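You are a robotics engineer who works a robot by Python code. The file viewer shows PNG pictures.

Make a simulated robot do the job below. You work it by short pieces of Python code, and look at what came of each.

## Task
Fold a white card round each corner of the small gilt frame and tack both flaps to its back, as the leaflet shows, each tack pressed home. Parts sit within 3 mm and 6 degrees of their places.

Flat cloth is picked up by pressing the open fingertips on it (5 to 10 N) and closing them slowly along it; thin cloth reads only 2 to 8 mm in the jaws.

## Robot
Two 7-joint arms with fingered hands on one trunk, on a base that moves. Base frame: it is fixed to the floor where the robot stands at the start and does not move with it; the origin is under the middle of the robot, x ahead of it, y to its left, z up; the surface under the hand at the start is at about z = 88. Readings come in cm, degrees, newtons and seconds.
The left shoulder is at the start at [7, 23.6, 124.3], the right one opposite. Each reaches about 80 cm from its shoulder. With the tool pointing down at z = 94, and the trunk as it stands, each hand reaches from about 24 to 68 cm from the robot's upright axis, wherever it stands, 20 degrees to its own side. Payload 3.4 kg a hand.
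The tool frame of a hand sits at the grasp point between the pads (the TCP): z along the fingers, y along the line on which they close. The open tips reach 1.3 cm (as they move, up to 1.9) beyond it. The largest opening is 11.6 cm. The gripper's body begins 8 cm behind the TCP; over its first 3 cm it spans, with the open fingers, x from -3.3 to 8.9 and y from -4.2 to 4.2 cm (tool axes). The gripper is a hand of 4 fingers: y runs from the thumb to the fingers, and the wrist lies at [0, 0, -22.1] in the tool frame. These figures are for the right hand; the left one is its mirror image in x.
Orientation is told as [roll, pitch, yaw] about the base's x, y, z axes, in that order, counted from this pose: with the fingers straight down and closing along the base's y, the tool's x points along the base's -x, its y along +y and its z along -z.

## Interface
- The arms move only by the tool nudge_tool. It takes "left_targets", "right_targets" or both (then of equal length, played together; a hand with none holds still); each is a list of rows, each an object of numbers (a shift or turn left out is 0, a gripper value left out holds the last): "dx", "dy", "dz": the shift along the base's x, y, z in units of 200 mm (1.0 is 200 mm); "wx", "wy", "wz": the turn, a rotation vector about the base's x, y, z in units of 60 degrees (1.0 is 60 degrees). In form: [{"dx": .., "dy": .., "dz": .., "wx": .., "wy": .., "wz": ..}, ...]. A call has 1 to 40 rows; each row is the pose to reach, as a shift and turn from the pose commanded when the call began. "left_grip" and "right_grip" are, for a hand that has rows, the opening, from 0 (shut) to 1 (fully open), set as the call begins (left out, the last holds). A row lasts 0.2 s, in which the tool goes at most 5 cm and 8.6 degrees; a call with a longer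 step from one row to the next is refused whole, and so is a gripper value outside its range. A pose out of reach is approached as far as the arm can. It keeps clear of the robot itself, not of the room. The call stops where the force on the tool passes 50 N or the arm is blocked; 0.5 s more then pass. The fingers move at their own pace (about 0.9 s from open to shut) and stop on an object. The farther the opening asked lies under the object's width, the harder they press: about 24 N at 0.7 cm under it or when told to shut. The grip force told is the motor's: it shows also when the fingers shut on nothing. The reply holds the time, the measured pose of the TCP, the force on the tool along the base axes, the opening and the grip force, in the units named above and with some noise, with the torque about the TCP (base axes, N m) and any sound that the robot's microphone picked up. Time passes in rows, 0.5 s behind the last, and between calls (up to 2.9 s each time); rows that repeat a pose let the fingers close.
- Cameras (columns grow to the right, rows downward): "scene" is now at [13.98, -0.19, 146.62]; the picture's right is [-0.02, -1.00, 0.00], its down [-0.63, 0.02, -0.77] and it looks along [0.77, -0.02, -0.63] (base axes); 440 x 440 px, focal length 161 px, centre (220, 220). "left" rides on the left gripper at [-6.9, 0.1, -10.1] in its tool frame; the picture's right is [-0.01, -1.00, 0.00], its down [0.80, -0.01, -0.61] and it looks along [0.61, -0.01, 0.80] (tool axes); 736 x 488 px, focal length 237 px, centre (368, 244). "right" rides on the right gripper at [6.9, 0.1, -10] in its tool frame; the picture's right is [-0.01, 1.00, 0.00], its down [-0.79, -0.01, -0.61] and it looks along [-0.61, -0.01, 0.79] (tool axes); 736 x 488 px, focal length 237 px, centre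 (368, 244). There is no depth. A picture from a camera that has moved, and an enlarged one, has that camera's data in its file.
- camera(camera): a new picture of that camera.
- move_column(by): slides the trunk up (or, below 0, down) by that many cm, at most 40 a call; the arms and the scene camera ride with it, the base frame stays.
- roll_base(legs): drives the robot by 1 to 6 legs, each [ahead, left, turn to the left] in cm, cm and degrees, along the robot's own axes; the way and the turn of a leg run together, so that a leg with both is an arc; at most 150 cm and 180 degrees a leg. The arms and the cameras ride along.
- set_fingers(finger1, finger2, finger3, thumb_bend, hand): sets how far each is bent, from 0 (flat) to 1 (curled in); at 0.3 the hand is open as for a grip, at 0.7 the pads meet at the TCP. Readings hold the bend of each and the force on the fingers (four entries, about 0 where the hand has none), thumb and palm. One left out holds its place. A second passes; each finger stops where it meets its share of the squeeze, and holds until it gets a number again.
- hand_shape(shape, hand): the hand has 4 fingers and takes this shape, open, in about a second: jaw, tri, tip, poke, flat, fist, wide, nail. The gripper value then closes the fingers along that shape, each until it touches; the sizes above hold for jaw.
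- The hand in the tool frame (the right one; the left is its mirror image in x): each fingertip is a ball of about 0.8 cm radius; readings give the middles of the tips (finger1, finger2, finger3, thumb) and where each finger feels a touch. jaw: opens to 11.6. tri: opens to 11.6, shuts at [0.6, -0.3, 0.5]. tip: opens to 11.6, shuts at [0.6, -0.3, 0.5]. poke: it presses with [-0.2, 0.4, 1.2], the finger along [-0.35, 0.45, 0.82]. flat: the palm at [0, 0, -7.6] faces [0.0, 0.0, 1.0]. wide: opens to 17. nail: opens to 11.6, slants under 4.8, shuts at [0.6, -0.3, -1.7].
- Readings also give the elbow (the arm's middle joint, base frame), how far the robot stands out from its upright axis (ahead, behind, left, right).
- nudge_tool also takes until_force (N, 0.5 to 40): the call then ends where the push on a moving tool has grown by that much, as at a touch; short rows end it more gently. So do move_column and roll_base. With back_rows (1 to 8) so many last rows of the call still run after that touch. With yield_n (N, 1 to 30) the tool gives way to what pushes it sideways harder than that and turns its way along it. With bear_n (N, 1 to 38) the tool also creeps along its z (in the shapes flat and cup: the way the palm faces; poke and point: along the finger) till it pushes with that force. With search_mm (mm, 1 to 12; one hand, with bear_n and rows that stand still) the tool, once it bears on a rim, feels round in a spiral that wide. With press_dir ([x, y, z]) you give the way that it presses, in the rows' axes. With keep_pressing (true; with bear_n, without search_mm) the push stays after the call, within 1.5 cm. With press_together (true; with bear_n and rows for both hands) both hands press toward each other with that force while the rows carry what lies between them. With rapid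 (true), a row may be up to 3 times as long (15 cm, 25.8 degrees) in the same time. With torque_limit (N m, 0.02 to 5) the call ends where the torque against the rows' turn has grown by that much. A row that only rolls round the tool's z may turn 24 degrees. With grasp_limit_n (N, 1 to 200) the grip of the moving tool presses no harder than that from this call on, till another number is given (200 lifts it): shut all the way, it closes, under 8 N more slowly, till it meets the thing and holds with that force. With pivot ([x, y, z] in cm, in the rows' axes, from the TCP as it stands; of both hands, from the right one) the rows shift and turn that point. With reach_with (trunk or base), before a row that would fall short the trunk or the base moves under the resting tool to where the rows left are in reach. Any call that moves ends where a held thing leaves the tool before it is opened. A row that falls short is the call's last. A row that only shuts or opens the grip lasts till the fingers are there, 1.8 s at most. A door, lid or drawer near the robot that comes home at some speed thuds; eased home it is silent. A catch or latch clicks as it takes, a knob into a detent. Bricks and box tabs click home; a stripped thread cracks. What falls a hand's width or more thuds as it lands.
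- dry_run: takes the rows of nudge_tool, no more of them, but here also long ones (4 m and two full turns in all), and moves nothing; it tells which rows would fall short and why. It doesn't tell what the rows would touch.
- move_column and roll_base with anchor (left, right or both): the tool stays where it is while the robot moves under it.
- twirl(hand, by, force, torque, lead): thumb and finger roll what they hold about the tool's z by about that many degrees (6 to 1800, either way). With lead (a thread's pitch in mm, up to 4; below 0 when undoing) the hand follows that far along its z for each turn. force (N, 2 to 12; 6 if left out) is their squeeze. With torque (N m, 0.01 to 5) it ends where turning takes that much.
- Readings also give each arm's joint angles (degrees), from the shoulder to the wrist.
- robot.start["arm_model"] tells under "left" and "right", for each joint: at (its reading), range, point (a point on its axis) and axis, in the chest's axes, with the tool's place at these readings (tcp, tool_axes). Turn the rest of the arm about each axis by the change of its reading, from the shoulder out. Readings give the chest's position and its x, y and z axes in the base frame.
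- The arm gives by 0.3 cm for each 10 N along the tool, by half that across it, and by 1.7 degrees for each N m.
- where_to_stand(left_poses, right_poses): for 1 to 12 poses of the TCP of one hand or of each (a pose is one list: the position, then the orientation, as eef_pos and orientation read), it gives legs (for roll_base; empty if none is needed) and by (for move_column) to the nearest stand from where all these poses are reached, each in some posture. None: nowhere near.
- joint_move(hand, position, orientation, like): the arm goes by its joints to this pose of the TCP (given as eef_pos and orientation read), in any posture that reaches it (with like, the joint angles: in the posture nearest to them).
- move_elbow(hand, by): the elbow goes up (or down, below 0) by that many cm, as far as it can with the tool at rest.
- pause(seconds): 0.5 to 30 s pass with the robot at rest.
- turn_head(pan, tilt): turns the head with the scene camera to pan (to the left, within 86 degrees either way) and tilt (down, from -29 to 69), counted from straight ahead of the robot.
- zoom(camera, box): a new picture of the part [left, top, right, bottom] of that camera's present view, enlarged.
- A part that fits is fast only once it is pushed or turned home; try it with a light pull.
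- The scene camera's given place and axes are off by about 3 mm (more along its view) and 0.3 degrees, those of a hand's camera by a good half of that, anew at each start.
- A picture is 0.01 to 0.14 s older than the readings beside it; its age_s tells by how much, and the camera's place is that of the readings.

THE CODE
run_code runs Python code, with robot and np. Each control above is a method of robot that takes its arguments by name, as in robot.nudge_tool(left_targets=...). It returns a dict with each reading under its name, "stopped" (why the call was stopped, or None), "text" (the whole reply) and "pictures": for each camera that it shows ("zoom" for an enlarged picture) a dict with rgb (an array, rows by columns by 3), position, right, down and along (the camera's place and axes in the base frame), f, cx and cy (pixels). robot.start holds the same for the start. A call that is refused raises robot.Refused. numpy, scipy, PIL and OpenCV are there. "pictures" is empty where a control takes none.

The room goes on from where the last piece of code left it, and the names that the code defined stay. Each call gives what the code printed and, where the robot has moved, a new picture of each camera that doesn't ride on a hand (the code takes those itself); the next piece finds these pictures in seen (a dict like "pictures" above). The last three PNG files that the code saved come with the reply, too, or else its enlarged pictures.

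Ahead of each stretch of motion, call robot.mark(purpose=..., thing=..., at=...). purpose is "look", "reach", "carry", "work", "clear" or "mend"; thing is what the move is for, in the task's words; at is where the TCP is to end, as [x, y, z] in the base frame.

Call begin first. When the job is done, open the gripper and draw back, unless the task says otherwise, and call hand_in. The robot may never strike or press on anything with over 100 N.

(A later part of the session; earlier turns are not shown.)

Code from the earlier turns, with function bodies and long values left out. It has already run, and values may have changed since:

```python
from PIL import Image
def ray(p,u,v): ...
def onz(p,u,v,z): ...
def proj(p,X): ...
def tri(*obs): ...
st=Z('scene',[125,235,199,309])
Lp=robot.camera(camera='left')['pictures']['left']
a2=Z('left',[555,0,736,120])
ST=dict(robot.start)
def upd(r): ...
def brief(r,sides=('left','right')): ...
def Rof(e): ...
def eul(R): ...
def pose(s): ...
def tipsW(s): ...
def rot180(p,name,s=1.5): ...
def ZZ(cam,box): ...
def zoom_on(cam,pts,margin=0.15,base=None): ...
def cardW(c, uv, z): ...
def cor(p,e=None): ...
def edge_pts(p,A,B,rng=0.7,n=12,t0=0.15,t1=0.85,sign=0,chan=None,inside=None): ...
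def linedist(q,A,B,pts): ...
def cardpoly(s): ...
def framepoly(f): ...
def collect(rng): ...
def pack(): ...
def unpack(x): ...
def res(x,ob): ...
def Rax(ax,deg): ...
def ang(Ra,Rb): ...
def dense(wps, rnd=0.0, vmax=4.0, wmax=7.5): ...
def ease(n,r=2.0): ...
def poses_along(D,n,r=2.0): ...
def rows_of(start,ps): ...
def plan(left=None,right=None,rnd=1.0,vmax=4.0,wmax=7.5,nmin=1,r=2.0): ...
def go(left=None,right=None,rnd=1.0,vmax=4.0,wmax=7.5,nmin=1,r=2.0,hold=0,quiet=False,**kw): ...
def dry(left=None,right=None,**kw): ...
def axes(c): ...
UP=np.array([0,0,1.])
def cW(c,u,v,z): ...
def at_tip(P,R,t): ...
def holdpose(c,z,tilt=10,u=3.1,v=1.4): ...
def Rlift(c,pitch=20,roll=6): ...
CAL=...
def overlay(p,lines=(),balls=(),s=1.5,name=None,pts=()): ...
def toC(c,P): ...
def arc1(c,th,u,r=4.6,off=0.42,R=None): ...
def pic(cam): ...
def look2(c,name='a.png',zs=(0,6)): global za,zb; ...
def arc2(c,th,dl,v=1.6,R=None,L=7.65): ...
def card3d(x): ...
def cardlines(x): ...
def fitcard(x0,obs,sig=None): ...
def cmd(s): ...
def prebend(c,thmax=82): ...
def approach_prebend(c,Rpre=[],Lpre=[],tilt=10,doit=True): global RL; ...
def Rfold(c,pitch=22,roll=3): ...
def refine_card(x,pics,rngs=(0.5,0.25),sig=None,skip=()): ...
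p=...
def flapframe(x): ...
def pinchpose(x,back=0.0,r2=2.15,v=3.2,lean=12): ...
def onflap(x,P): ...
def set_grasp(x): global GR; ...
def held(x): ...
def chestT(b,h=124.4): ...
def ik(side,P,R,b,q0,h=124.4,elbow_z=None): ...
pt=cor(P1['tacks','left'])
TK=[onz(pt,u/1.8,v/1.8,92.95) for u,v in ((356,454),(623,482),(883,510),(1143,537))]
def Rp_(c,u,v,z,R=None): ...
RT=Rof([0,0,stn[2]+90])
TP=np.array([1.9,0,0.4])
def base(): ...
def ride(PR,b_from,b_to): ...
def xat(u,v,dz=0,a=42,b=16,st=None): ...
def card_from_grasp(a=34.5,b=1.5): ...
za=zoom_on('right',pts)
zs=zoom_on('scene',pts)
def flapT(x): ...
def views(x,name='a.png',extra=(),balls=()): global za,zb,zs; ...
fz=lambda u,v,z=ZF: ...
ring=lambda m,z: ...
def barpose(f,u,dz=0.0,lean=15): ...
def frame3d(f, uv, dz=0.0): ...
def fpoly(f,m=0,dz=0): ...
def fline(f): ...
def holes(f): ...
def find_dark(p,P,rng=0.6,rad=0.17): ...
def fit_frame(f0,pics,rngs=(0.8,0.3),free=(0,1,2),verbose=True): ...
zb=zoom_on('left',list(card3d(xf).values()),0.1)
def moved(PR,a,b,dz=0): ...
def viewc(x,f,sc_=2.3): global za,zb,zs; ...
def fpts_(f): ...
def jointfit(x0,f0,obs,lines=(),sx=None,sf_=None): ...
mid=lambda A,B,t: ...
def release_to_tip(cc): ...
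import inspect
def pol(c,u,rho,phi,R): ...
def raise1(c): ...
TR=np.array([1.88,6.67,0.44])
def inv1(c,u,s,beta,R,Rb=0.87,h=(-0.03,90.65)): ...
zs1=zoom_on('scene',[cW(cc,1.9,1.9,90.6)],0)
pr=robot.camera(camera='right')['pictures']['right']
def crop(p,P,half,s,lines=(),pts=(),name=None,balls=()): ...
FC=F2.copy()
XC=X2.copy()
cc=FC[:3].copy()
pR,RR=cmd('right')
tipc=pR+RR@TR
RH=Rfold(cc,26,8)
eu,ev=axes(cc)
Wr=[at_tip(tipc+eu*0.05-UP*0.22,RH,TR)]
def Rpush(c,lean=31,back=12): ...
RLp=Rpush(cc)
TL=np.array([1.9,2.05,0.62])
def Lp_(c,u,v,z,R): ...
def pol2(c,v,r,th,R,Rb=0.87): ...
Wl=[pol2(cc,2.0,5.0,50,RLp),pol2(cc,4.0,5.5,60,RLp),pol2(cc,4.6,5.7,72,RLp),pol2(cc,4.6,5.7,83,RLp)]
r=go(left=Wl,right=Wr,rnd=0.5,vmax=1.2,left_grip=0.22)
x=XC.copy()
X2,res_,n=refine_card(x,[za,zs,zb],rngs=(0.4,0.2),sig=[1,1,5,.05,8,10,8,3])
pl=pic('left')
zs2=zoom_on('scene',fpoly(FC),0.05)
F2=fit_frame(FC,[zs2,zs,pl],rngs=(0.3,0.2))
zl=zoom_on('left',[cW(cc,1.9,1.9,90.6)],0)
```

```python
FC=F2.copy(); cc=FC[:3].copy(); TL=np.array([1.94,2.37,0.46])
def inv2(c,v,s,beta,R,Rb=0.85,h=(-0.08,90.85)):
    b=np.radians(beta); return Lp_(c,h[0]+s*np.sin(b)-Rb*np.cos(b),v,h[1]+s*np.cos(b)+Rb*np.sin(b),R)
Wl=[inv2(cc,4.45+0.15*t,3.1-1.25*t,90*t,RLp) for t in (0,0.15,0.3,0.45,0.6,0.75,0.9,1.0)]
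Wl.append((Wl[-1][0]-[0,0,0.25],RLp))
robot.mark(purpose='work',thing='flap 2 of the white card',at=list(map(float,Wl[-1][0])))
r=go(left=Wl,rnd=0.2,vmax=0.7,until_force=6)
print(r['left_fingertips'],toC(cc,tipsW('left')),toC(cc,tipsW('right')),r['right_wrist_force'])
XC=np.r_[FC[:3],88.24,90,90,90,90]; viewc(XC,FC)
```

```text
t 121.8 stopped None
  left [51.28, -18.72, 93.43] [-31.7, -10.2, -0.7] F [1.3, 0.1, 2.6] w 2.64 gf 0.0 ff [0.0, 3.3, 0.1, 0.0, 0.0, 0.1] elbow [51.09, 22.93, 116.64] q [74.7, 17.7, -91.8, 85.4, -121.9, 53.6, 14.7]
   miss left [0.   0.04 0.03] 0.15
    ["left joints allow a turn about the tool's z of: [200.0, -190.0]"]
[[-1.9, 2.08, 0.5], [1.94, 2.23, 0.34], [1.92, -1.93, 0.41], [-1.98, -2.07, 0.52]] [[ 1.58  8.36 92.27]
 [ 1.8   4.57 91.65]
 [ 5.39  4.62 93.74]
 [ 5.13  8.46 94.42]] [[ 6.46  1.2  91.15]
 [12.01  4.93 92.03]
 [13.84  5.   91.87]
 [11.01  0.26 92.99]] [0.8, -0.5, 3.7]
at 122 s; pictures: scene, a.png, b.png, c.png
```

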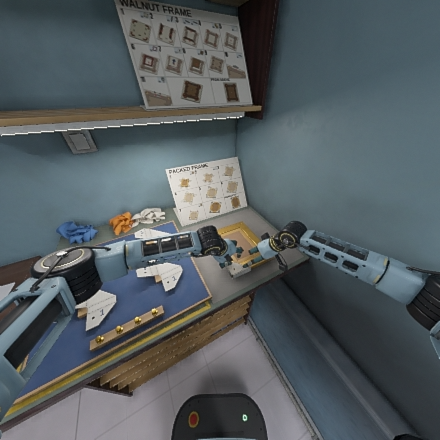

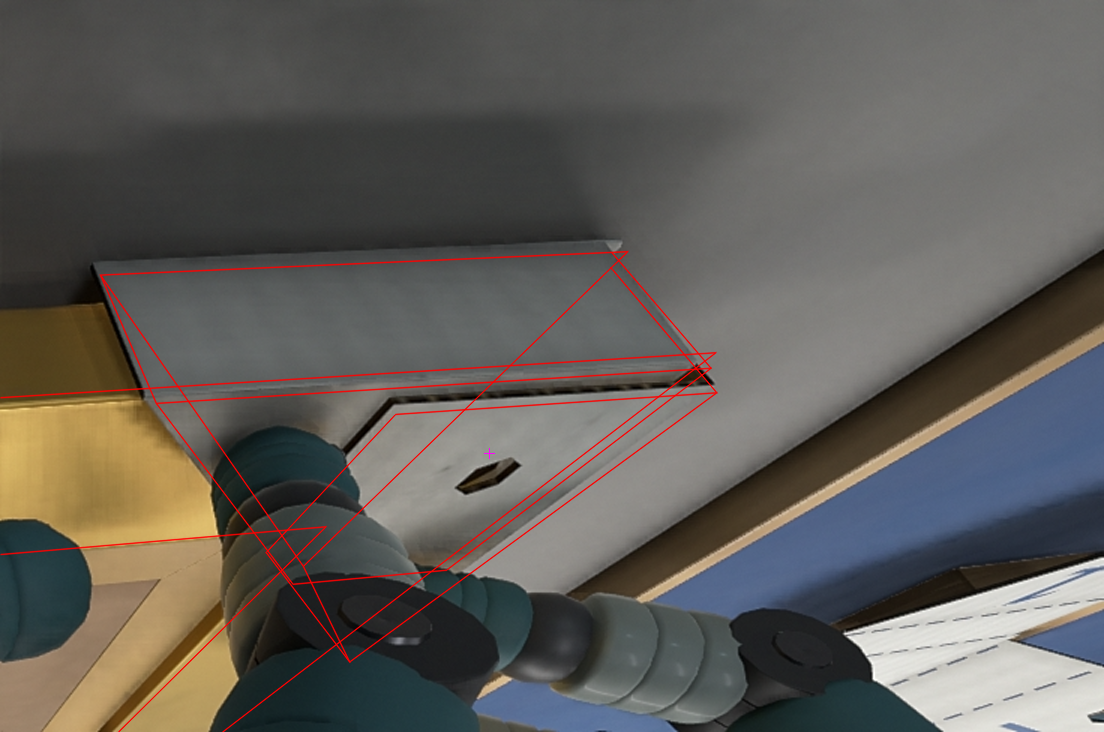

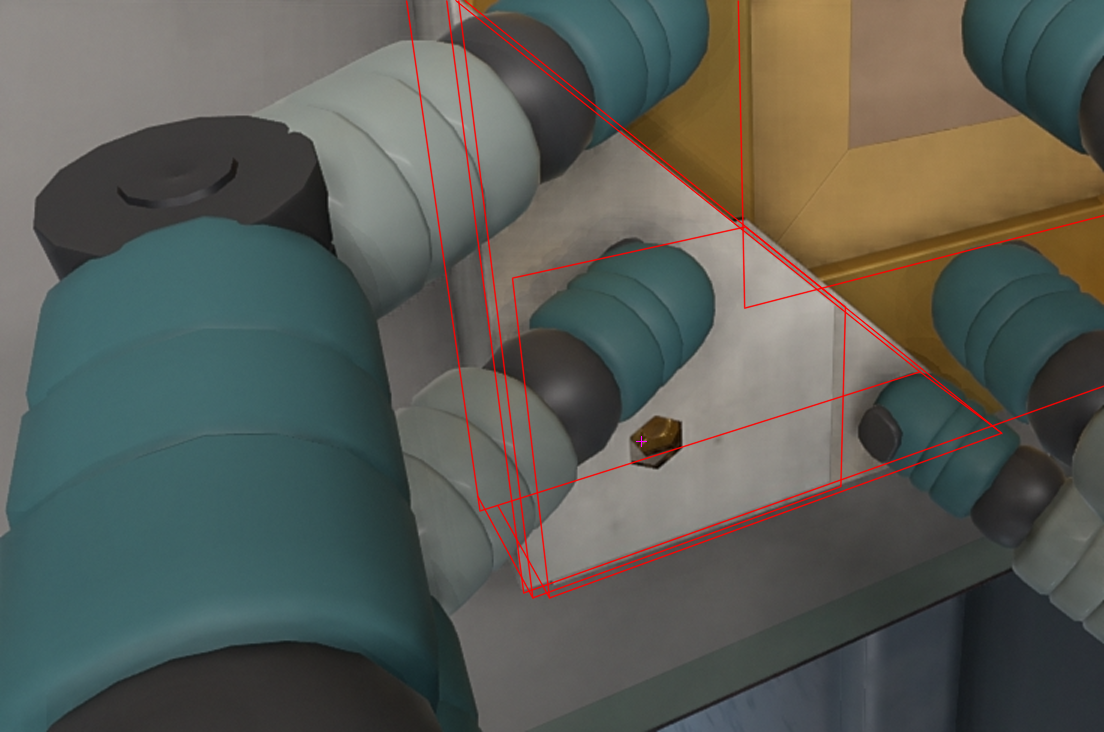

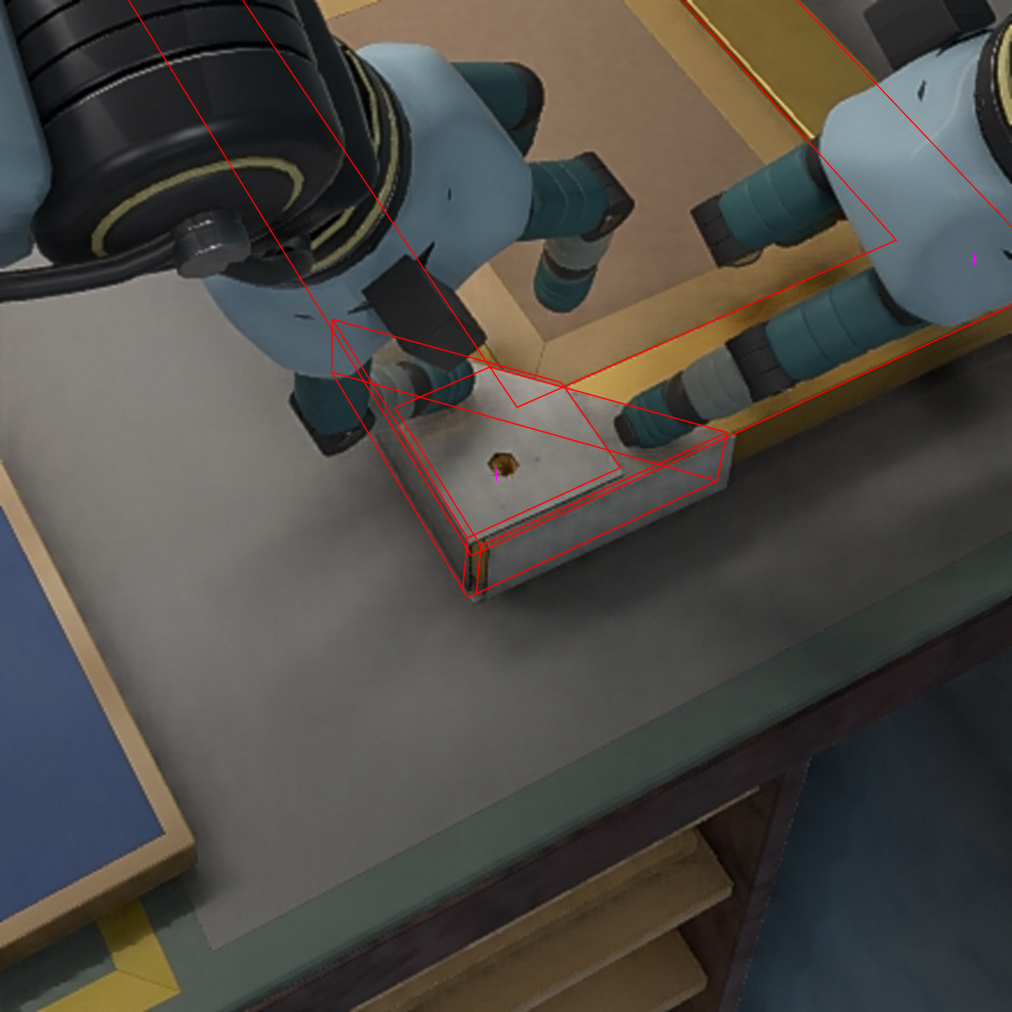

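```python
H=cW(cc,1.9,1.9,90.6)
zl=zoom_on('left',[H],0); zs1=zoom_on('scene',[H],0)
A=crop(zl,H,300,4); B=crop(zs1,H,300,8)
Image.fromarray(np.hstack([A,B])).save('a.png')
print(TK)
zt=zoom_on('scene',[[t[0],t[1],91] for t in TK],0.3)
overlay(zt,[],s=2.4,name='b.png',pts=[[t[0],t[1],92.95] for t in TK])
print(TP,eul(RT))
```

```text
[array([49.71, 28.97, 92.95]), array([49.29, 24.04, 92.95]), array([48.87, 19.16, 92.95]), array([48.46, 14.19, 92.95])]
[1.9 0.  0.4] [ 0.   0.  84.1]
at 122 s; pictures: a.png, b.png
```

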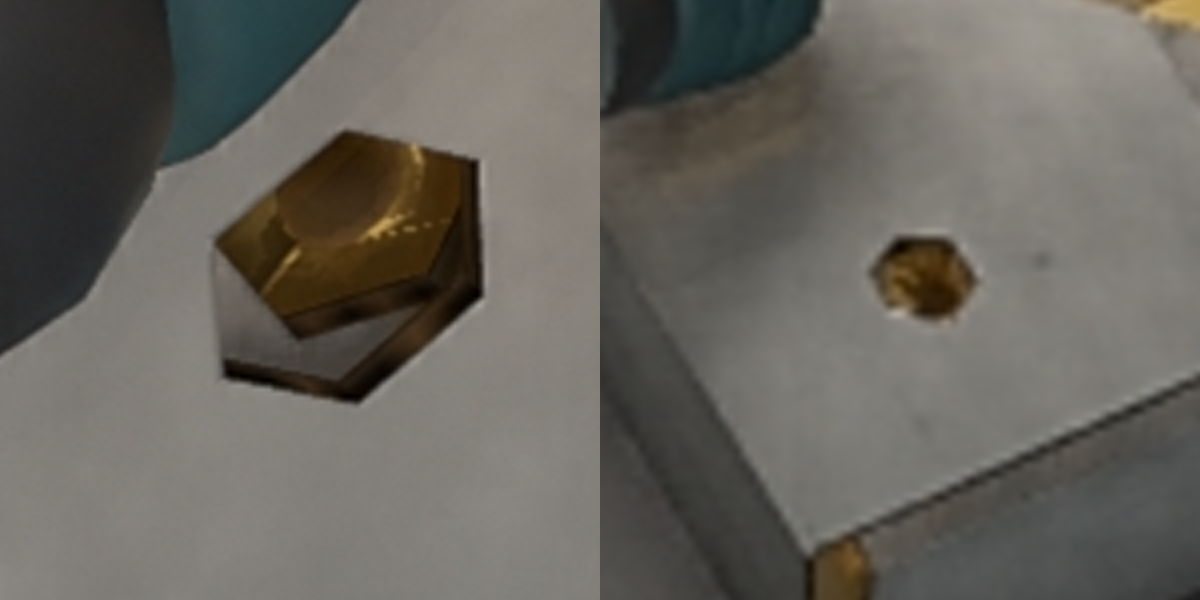

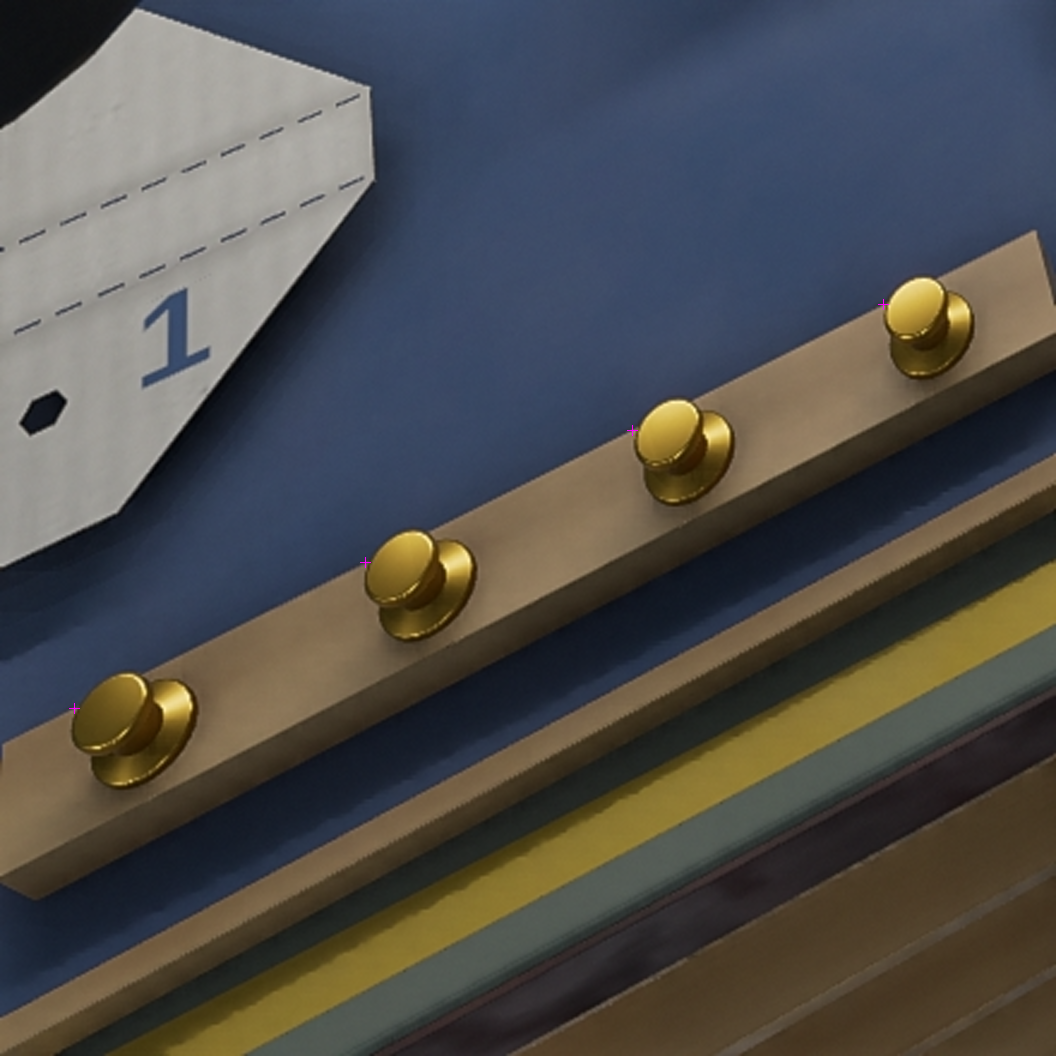

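```python
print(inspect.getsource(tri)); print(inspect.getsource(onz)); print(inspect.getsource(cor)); print(CAL)
q=cor(zt); c0=np.array(robot.start['pictures']['scene']['position'],float); print(c0,q['position'])
for t,uv in zip(TK,[(112,714),(401,566),(668,433),(917,308)]):
    P1=onz(q,np.array(uv)/2.4,92.95); d1=P1-q['position']; d0=t-c0
    A=np.stack([d0,-d1],1); s_,*_=np.linalg.lstsq(A,q['position']-c0,rcond=None)
    a=c0+s_[0]*d0; b=q['position']+s_[1]*d1; print(a,b,np.linalg.norm(a-b))
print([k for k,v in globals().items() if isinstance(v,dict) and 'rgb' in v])
```

```text
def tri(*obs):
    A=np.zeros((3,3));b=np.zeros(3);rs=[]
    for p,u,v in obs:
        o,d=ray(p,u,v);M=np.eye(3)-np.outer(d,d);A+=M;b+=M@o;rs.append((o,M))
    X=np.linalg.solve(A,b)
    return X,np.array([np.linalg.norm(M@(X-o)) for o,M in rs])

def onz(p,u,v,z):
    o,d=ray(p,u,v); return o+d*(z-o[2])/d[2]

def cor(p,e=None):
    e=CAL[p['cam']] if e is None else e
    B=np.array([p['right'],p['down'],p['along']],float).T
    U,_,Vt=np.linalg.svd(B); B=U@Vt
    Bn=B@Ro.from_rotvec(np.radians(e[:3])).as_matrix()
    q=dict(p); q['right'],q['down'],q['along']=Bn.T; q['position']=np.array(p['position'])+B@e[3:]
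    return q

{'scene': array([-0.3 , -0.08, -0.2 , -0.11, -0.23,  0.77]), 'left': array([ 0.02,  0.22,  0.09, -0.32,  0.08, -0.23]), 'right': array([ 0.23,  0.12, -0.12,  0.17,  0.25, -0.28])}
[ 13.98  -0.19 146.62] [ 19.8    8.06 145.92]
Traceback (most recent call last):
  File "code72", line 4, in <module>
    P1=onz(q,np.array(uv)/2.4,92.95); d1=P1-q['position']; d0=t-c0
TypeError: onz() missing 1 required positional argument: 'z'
at 122 s; pictures: none, as the robot has not moved
```

```python
ps=dict(robot.start['pictures']['scene']); ps['cam']='scene'; c0=cor(ps)['position']
for t,uv in zip(TK,[(112,714),(401,566),(668,433),(917,308)]):
    P1=onz(q,uv[0]/2.4,uv[1]/2.4,92.95); d1=P1-q['position']; d0=t-c0
    A=np.stack([d0,-d1],1); s_,*_=np.linalg.lstsq(A,q['position']-c0,rcond=None)
    a=c0+s_[0]*d0; b=q['position']+s_[1]*d1; print(P1,a,b,np.linalg.norm(a-b))
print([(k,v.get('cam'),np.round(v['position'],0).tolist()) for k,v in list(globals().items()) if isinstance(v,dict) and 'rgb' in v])
```

```text
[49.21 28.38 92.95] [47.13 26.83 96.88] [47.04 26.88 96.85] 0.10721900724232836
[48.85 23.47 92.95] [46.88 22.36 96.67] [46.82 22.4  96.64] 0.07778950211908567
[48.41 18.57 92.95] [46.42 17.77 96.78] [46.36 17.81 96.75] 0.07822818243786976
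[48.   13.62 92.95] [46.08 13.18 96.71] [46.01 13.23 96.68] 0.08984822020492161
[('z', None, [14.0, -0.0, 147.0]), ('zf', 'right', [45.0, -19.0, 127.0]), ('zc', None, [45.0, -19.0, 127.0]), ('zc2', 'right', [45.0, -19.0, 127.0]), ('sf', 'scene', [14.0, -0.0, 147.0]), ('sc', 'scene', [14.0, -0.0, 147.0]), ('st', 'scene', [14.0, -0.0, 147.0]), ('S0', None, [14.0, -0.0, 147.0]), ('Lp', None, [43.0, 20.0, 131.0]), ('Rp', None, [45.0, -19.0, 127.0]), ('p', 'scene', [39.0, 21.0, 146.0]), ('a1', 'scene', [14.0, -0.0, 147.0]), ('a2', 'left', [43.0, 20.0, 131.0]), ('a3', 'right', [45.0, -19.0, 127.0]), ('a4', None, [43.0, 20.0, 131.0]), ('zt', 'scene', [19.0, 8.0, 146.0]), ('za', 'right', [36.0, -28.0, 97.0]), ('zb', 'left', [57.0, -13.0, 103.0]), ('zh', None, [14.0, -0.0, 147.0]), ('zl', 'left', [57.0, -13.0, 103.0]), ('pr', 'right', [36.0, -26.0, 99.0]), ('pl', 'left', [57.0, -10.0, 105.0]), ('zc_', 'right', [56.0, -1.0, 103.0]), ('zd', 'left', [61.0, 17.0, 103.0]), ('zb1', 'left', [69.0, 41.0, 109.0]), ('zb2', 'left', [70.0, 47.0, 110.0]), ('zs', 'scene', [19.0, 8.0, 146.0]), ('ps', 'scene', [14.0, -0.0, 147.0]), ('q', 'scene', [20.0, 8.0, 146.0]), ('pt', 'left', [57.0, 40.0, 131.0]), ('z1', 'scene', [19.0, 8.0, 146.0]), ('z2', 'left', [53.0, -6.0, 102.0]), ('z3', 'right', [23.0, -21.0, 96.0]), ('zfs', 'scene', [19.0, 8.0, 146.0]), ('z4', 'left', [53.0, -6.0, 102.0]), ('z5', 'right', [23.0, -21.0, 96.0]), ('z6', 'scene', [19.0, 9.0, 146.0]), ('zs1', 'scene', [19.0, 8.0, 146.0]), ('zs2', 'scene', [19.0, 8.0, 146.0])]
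at 122 s; pictures: none, as the robot has not moved
```

```python
Lp2=dict(Lp); Lp2['cam']='left'
ims=[]
for nm,pp,s_ in (('st',st,2),('pt',pt,6),('Lp',Lp2,6),('a2',a2,2),('p',p,2)):
    uv=proj(cor(pp),np.array(TK)); print(nm,pp['f'],pp['rgb'].shape,uv.round(0).tolist())
cT=np.mean(TK,0)
crop(st,cT,440,2,pts=TK,name='a.png'); crop(Lp2,cT,400,7,pts=TK,name='b.png'); crop(pt,cT,400,7,pts=TK,name='c.png');
```

```text
st 956.0 (440, 440, 3) [[91.0, 215.0], [168.0, 220.0], [245.0, 224.0], [323.0, 229.0]]
pt 1072.8 (488, 736, 3) [[200.0, 254.0], [347.0, 269.0], [489.0, 285.0], [632.0, 300.0]]
Lp 236.8 (488, 736, 3) [[286.0, -15.0], [331.0, -9.0], [375.0, -3.0], [419.0, 3.0]]
a2 962.8 (488, 736, 3) [[-1094.0, -61.0], [-910.0, -36.0], [-731.0, -11.0], [-553.0, 14.0]]
p 965.1 (440, 440, 3) [[260.0, 521.0], [376.0, 530.0], [493.0, 540.0], [612.0, 549.0]]
at 122 s; pictures: a.png, b.png, c.png
```

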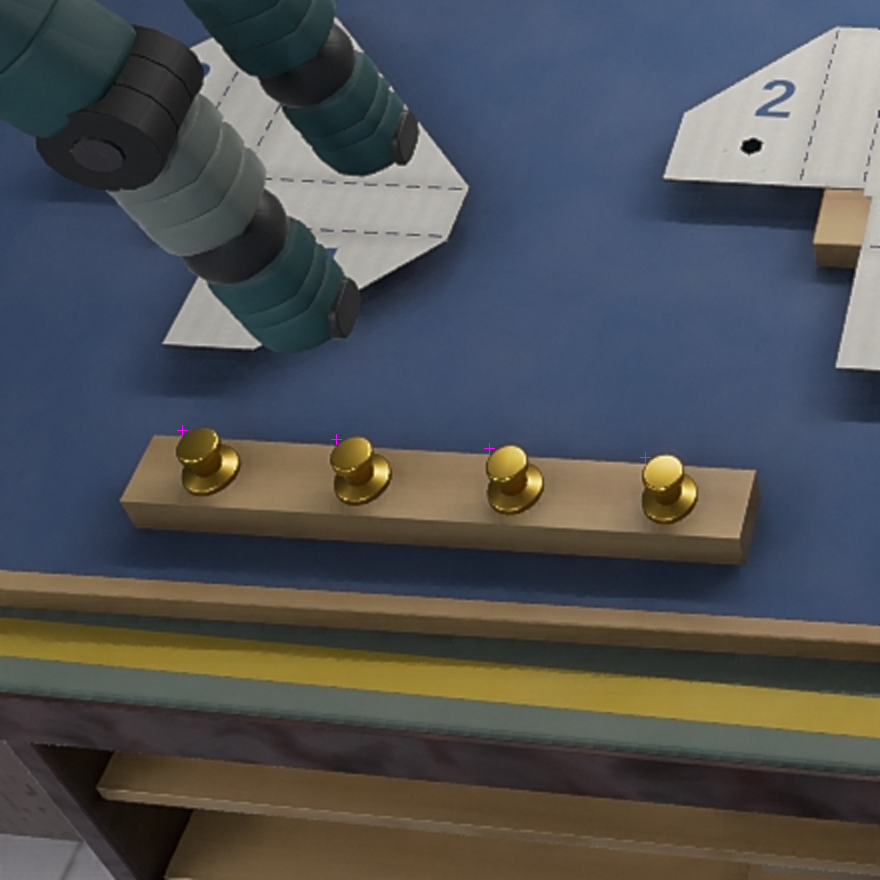

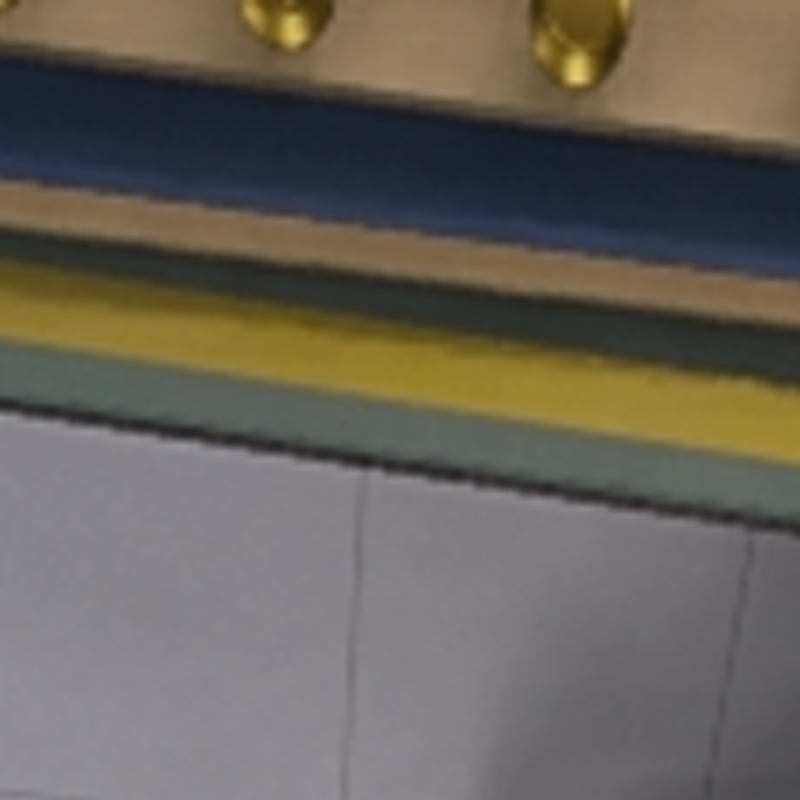

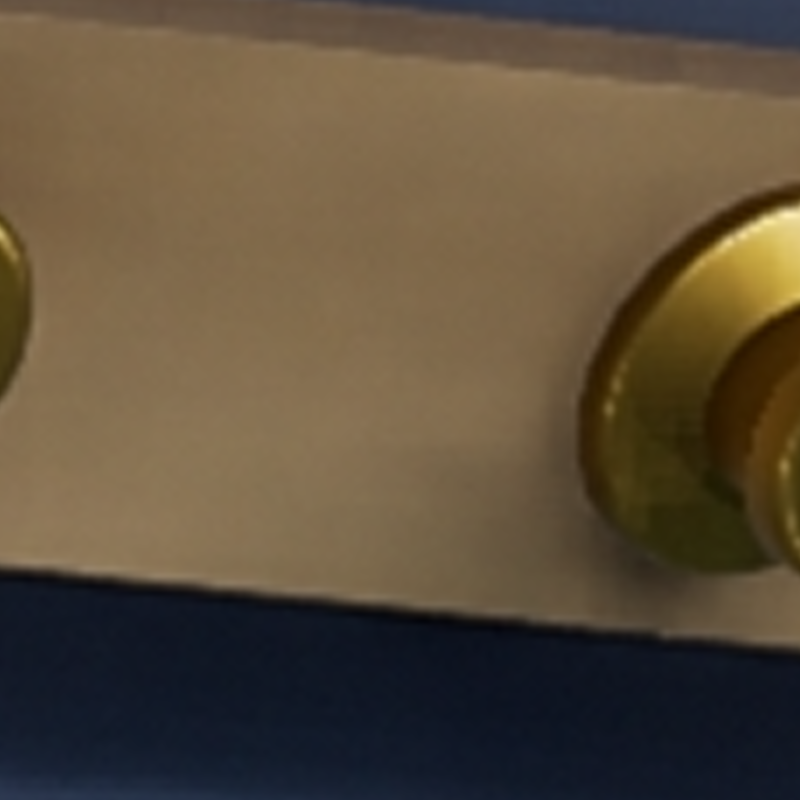

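```python
qs=cor(st); qp=cor(pt); TK2=[]
for t,a,b in zip(TK,[(199,445),(351,454),(507,463),(663,472)],[(112,714),(401,566),(668,433),(917,308)]):
    X,rs=tri((qs,a[0]/2,a[1]/2),(q,b[0]/2.4,b[1]/2.4),(qp,*proj(qp,t))); print(X,rs); TK2.append(X)
def ring(c,r,n=24): return [np.array(c)+r*np.array([np.cos(a),np.sin(a),0]) for a in np.linspace(0,2*np.pi,n+1)]
def tacklines(t,h=1.45): return [ring(t,0.68),ring(np.array(t)-[0,0,h],0.95)]
LL=sum([tacklines(t) for t in TK2],[])
overlay(pt,LL,s=1.8,name='a.png'); overlay(zt,LL,s=2.4,name='b.png')
```

```text
[49.61 28.69 92.22] [0.05 0.03 0.07]
[49.19 23.71 92.28] [0.01 0.05 0.05]
[48.76 18.73 92.27] [0.03 0.03 0.06]
[48.33 13.72 92.31] [0.02 0.03 0.03]
at 122 s; pictures: a.png, b.png
```

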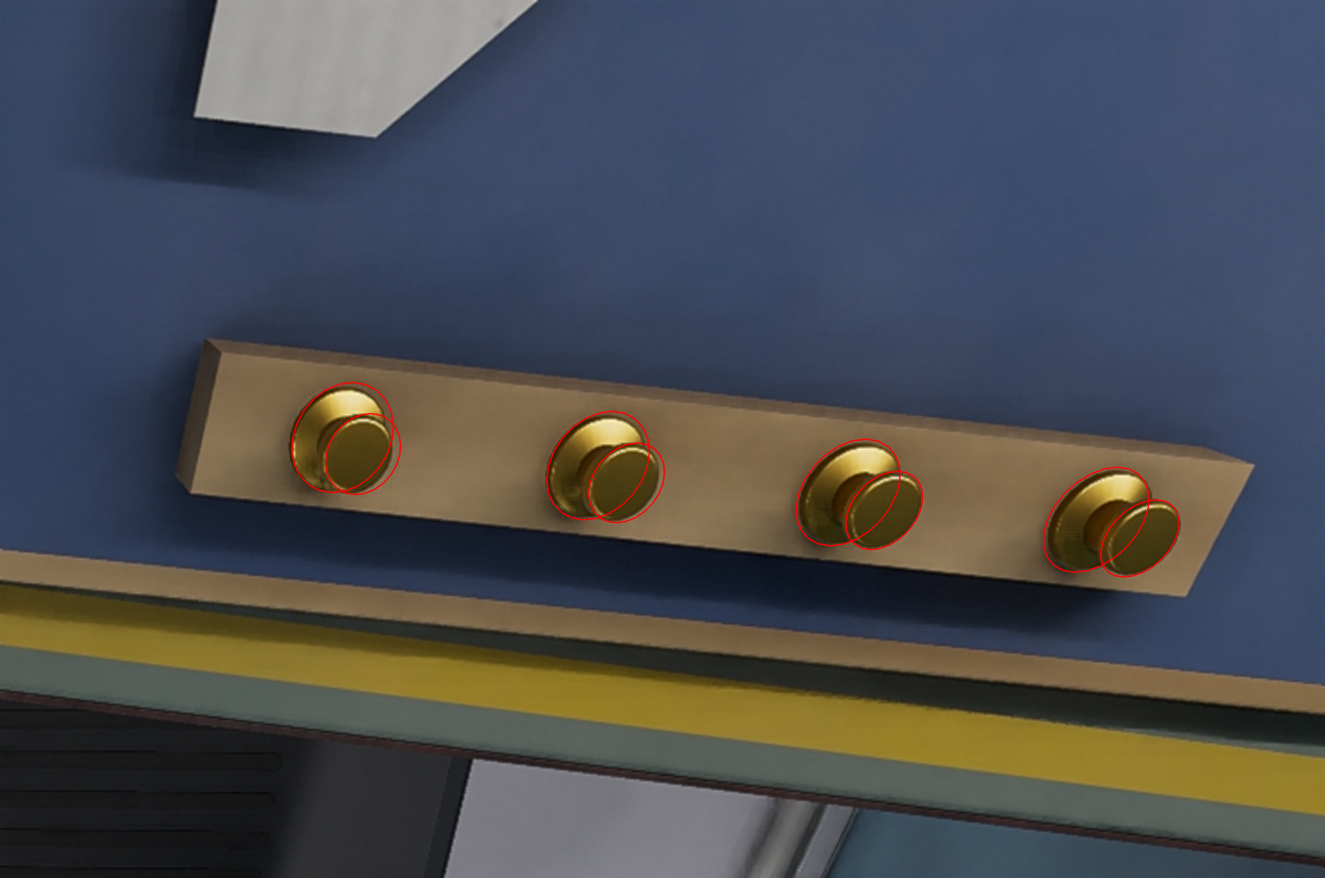

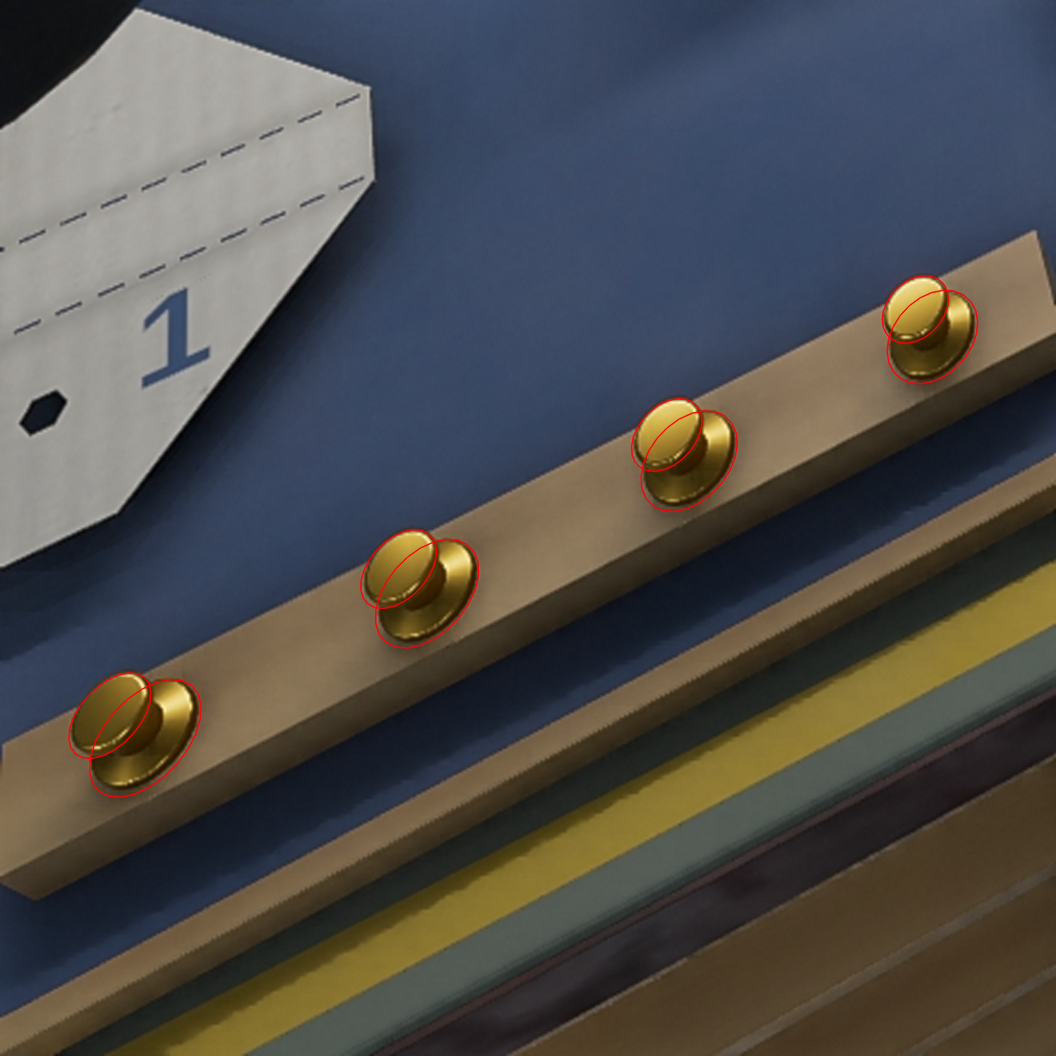

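```python
TK=[np.array([t[0],t[1],92.27]) for t in TK2]
pl=pic('left'); pr=pic('right')
overlay(pl,s=1.8,name='a.png'); overlay(pr,s=1.8,name='b.png'); print(ST['left_bend'],ST['right_bend'])
```

```text
[0.61, 0.6, 0.62, 0.61] [0.3, 0.69, 0.69, 1.0]
at 122 s; pictures: a.png, b.png
```

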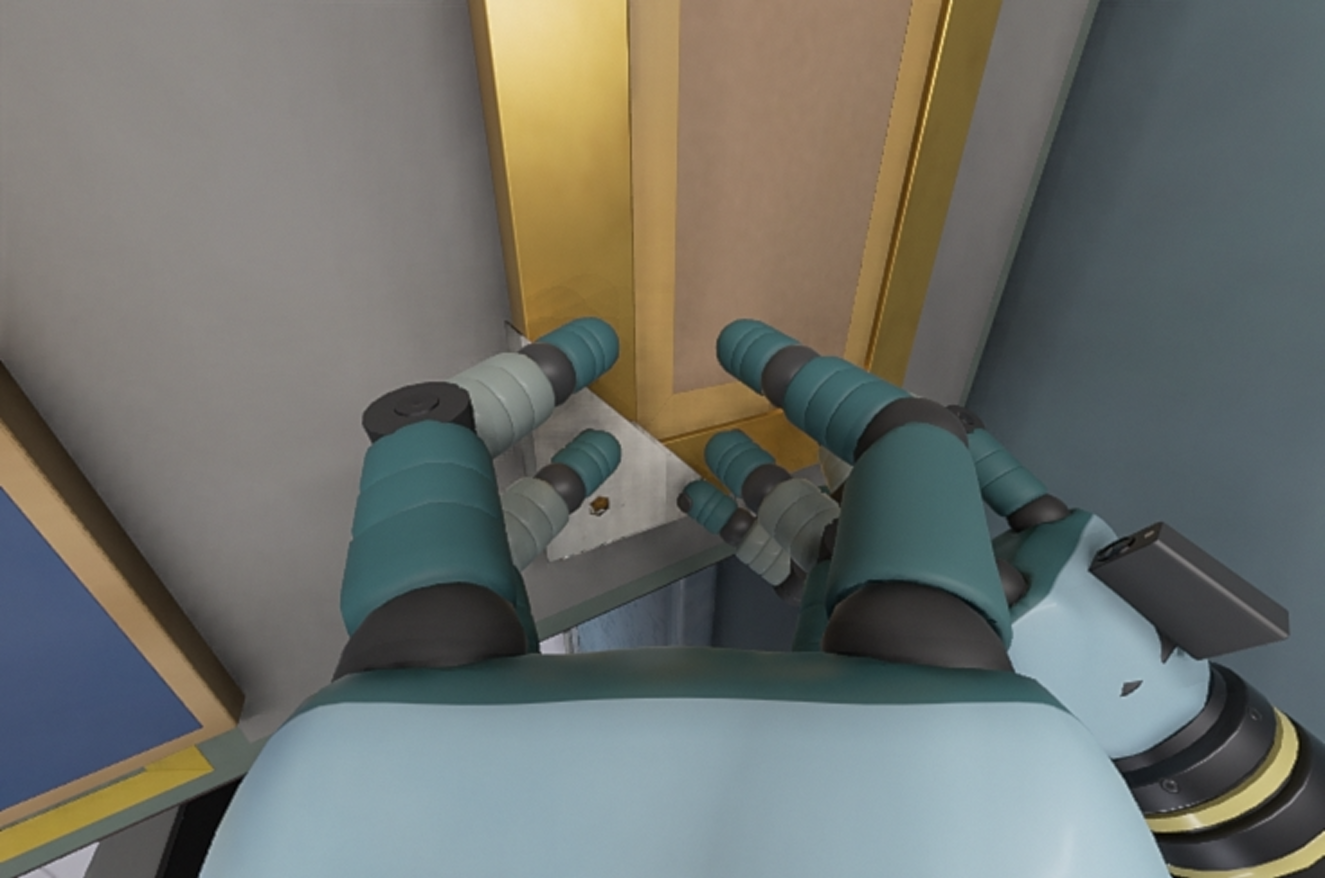

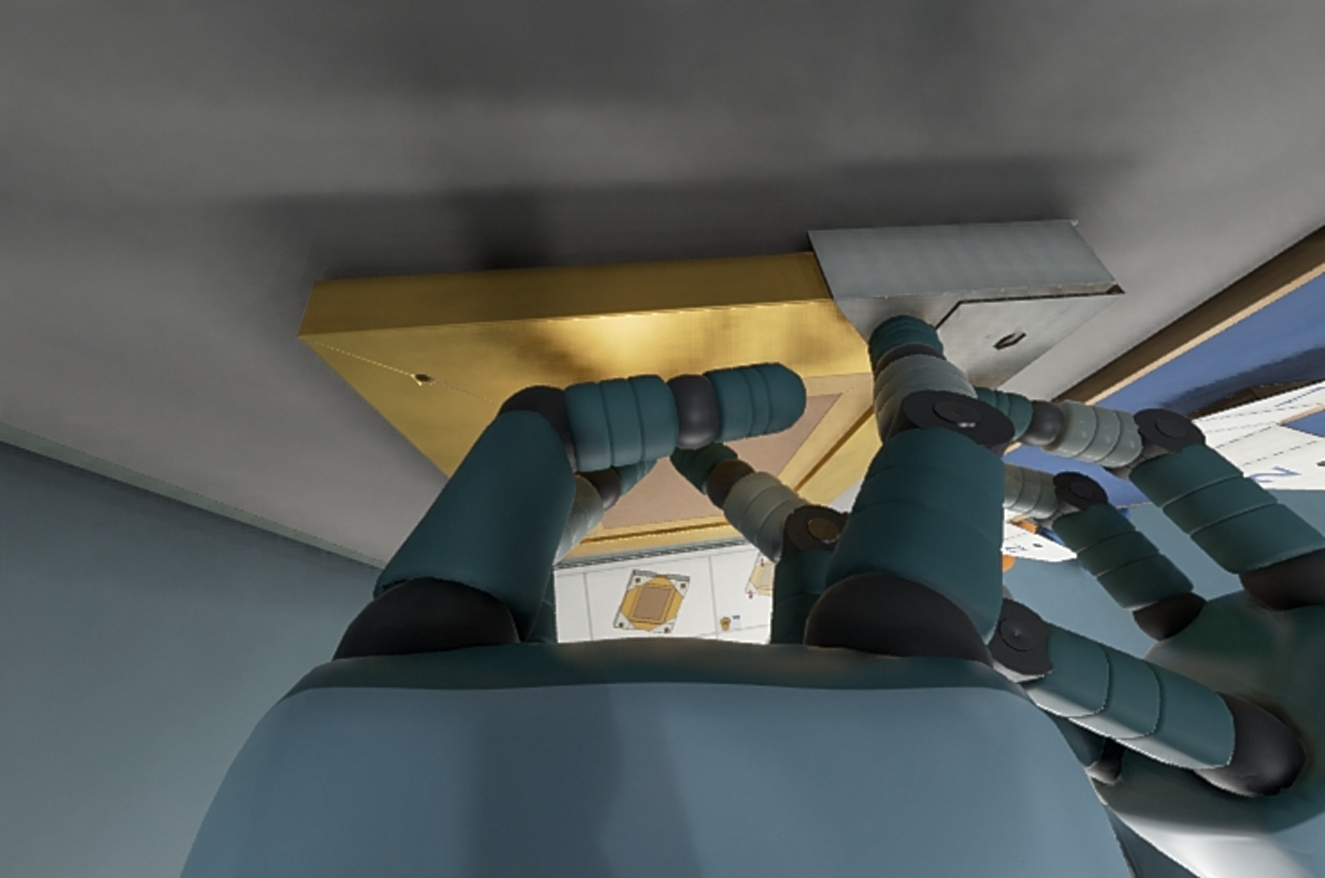

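```python
def toolpt(p,s,uv,xp,sc=1.8):
    P,R=pose(s); o,d=ray(cor(p),uv[0]/sc,uv[1]/sc); o=R.T@(o-P); d=R.T@d; return o+d*(xp-o[0])/d[0]
print('L .61 pip',toolpt(pl,'left',(417,405),-2.85),'dip',toolpt(pl,'left',(548,372),-1.9),'mcp',toolpt(pl,'left',(430,655),-1.9))
print('R .3 pip',toolpt(pr,'right',(957,415),2.85),'mcp',toolpt(pr,'right',(897,645),1.9))
print('R .69 pip',toolpt(pr,'right',(822,530),-0.95),'dip',toolpt(pr,'right',(728,482),-1.9))
print('R 1.0 pip',toolpt(pr,'right',(535,428),1.9),'dip',toolpt(pr,'right',(690,412),1.9),'mcp',toolpt(pr,'right',(430,645),1.9))
```

```text
L .61 pip [-2.85  4.55 -4.07] dip [-1.9   3.06 -1.11] mcp [-1.9   3.   -7.87]
R .3 pip [ 2.85  5.07 -4.49] mcp [ 1.9   2.87 -7.89]
R .69 pip [-0.95  3.89 -3.68] dip [-1.9   2.08 -0.97]
R 1.0 pip [ 1.9  -2.43 -3.46] dip [ 1.9   0.71 -2.91] mcp [ 1.9  -2.63 -7.87]
at 122 s; pictures: none, as the robot has not moved
```

```python
BT=[0.3,0.38,0.61,0.69,0.72,1.0]
def fing(b):
    pip=(np.interp(b,[.3,.61,.69,1],[5.07,4.3,3.9,2.43]),np.interp(b,[.3,.61,.69,1],[-4.49,-3.95,-3.7,-3.46]))
    tip=(np.interp(b,BT,[6.67,5.41,2.1,0.96,0.55,-2.37]),np.interp(b,BT,[.44,.62,.5,.5,.42,-2.19]))
    return (2.8,-7.9),pip,tip
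def spheres(side,PR,bends):
    m=1 if side=='right' else -1; S=[]
    for (x,sy),b,nm in zip(((1.9,1),(-1.9,1),(-1.9,-1),(1.9,-1)),bends,('f1','f2','f3','th')):
        J=[np.array([m*x,sy*j[0],j[1]]) for j in fing(b)]
        for t in np.linspace(0,1,6): S.append((J[0]+(J[1]-J[0])*t,1.2,nm+'p'))
        for t in np.linspace(0.15,1,7): S.append((J[1]+(J[2]-J[1])*t,1.02-0.22*t,nm+'d'))
    for x in (-1.3,1.3):
        for y in (-2.2,0,2.2): S.append((np.array([x,y,-10.2]),2.4,'palm'))
    for z in (-14,-17,-20,-23): S.append((np.array([0,0,z]),4.2 if z>-19 else 5,'wrist'))
    S.append((np.array([m*7.2,0,-10.6]),2.0,'cam'))
    return np.array([PR[0]+PR[1]@s[0] for s in S]),np.array([s[1] for s in S]),[s[2] for s in S]
BR=[.3,.69,.69,1.0]
def clear(Lp_r,bl,Rp_r,br=BR):
    A,ra,na=spheres('left',Lp_r,bl); B,rb,nb=spheres('right',Rp_r,br)
    D=np.linalg.norm(A[:,None]-B[None],axis=2)-ra[:,None]-rb[None]; i,j=np.unravel_index(D.argmin(),D.shape)
    return round(D[i,j],2),na[i],nb[j]
def lowest(side,PR,b):
    A,ra,na=spheres(side,PR,b); o={}
    for a,r_,n in zip(A,ra,na): o[n]=min(o.get(n,999),round(a[2]-r_,2))
    return {k:v for k,v in o.items() if v<92.5}
print('now',clear(pose('left'),ST['left_bend'],pose('right')))
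for (u,v) in ((4.4,2.6),(4.4,1.5),(4.4,0.9)):
  for pitch,roll,yw in ((26,8,0),(30,14,0),(32,16,0),(26,10,-15)):
    Rr=Rax(UP,yw)@Rfold(cc,pitch,roll); PRr=Rp_(cc,u,v,91.45,Rr)
    Lt=at_tip(cW(cc,1.9,1.9,91.7),Rof([0,0,cc[2]+90]),TP)
    print(u,v,pitch,roll,yw,clear(pose('left'),ST['left_bend'],PRr),clear(Lt,[.72,.66,.66,.72],PRr),lowest('right',PRr,BR))
```

```text
now (np.float64(2.48), 'f3d', 'f2p')
4.4 2.6 26 8 0 (np.float64(0.3), 'f3d', 'f2p') (np.float64(1.0), 'f3d', 'f1d') {'f1d': np.float64(90.64), 'f2d': np.float64(91.54), 'f3d': np.float64(91.3), 'thd': np.float64(92.44)}
4.4 2.6 30 14 0 (np.float64(0.67), 'f3d', 'f2p') (np.float64(1.0), 'f3d', 'f1d') {'f1d': np.float64(90.64), 'f2d': np.float64(91.29), 'f3d': np.float64(90.89), 'thp': np.float64(91.61), 'thd': np.float64(91.81)}
4.4 2.6 32 16 0 (np.float64(0.79), 'f3d', 'f2p') (np.float64(1.0), 'f3d', 'f1d') {'f1d': np.float64(90.64), 'f2d': np.float64(91.27), 'f3d': np.float64(90.82), 'thp': np.float64(91.29), 'thd': np.float64(91.52)}
4.4 2.6 26 10 -15 (np.float64(0.85), 'f3d', 'f2p') (np.float64(1.0), 'f3d', 'f1d') {'f1d': np.float64(90.64), 'f2d': np.float64(91.36), 'f3d': np.float64(91.06), 'thp': np.float64(92.27), 'thd': np.float64(92.3)}
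4.4 1.5 26 8 0 (np.float64(0.44), 'f3d', 'f2p') (np.float64(1.09), 'f2d', 'f1d') {'f1d': np.float64(90.64), 'f2d': np.float64(91.54), 'f3d': np.float64(91.3), 'thd': np.float64(92.44)}
4.4 1.5 30 14 0 (np.float64(0.86), 'f3d', 'f2p') (np.float64(1.09), 'f2d', 'f1d') {'f1d': np.float64(90.64), 'f2d': np.float64(91.29), 'f3d': np.float64(90.89), 'thp': np.float64(91.61), 'thd': np.float64(91.81)}
4.4 1.5 32 16 0 (np.float64(1.0), 'f3d', 'f2p') (np.float64(1.09), 'f2d', 'f1d') {'f1d': np.float64(90.64), 'f2d': np.float64(91.27), 'f3d': np.float64(90.82), 'thp': np.float64(91.29), 'thd': np.float64(91.52)}
4.4 1.5 26 10 -15 (np.float64(1.27), 'f3d', 'f2p') (np.float64(1.08), 'f2d', 'f1d') {'f1d': np.float64(90.64), 'f2d': np.float64(91.36), 'f3d': np.float64(91.06), 'thp': np.float64(92.27), 'thd': np.float64(92.3)}
4.4 0.9 26 8 0 (np.float64(0.7), 'f3d', 'f2p') (np.float64(0.93), 'f2d', 'f1d') {'f1d': np.float64(90.64), 'f2d': np.float64(91.54), 'f3d': np.float64(91.3), 'thd': np.float64(92.44)}
4.4 0.9 30 14 0 (np.float64(1.11), 'f3d', 'f2p') (np.float64(0.93), 'f2d', 'f1d') {'f1d': np.float64(90.64), 'f2d': np.float64(91.29), 'f3d': np.float64(90.89), 'thp': np.float64(91.61), 'thd': np.float64(91.81)}
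4.4 0.9 32 16 0 (np.float64(1.27), 'f3d', 'f2p') (np.float64(0.93), 'f2d', 'f1d') {'f1d': np.float64(90.64), 'f2d': np.float64(91.27), 'f3d': np.float64(90.82), 'thp': np.float64(91.29), 'thd': np.float64(91.52)}
4.4 0.9 26 10 -15 (np.float64(1.62), 'f3d', 'f2p') (np.float64(0.93), 'f2d', 'f1d') {'f1d': np.float64(90.64), 'f2d': np.float64(91.36), 'f3d': np.float64(91.06), 'thp': np.float64(92.27), 'thd': np.float64(92.3)}
at 122 s; pictures: none, as the robot has not moved
```

```python
def RHold(c): return Rax(UP,-15)@Rfold(c,26,9)
RH=RHold(cc); pR,RR=cmd('right'); t0=toC(cc,pR+RR@TR); print(t0)
Wr=[Rp_(cc,t0[0],t0[1],92.1,RR),Rp_(cc,4.4,1.8,92.3,RH),Rp_(cc,4.4,1.8,91.05,RH)]
robot.mark(purpose='work',thing='flaps of the white card',at=list(map(float,Wr[-1][0])))
r=go(right=Wr,rnd=0.6,vmax=1.0)
print(toC(cc,tipsW('right')),r['left_wrist_force'],r['left_finger forces'])
viewc(XC,FC)
zl=zoom_on('left',[H],0); zs1=zoom_on('scene',[H],0)
A=crop(zl,H,300,4); B=crop(zs1,H,300,8)
Image.fromarray(np.hstack([A,B])).save('b.png')
```

```text
[ 6.63  1.1  90.92]
t 123.7 stopped None
  right [45.9, -25.99, 91.75] [9.4, -26.2, -22.6] F [-0.9, -0.2, 4.0] w 3.38 gf 2.0 ff [4.1, 0.0, 0.0, 0.0, 0.1, 0.1] elbow [6.03, -33.42, 115.32] q [62.6, 48.5, -78.2, 101.7, -121.0, 59.3, 133.7]
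   miss right [0.03 0.13 0.42] 0.45
    ["right joints allow a turn about the tool's z of: [40.0, -320.0]"]
[[ 4.49  1.79 91.33]
 [10.71  4.07 92.26]
 [12.48  3.67 92.06]
 [ 8.55 -0.2  93.21]] [1.7, -0.2, 3.7] [0.1, 4.6, 0.0, 0.0, 0.0, 0.0]
at 124 s; pictures: scene, a.png, c.png, b.png
```

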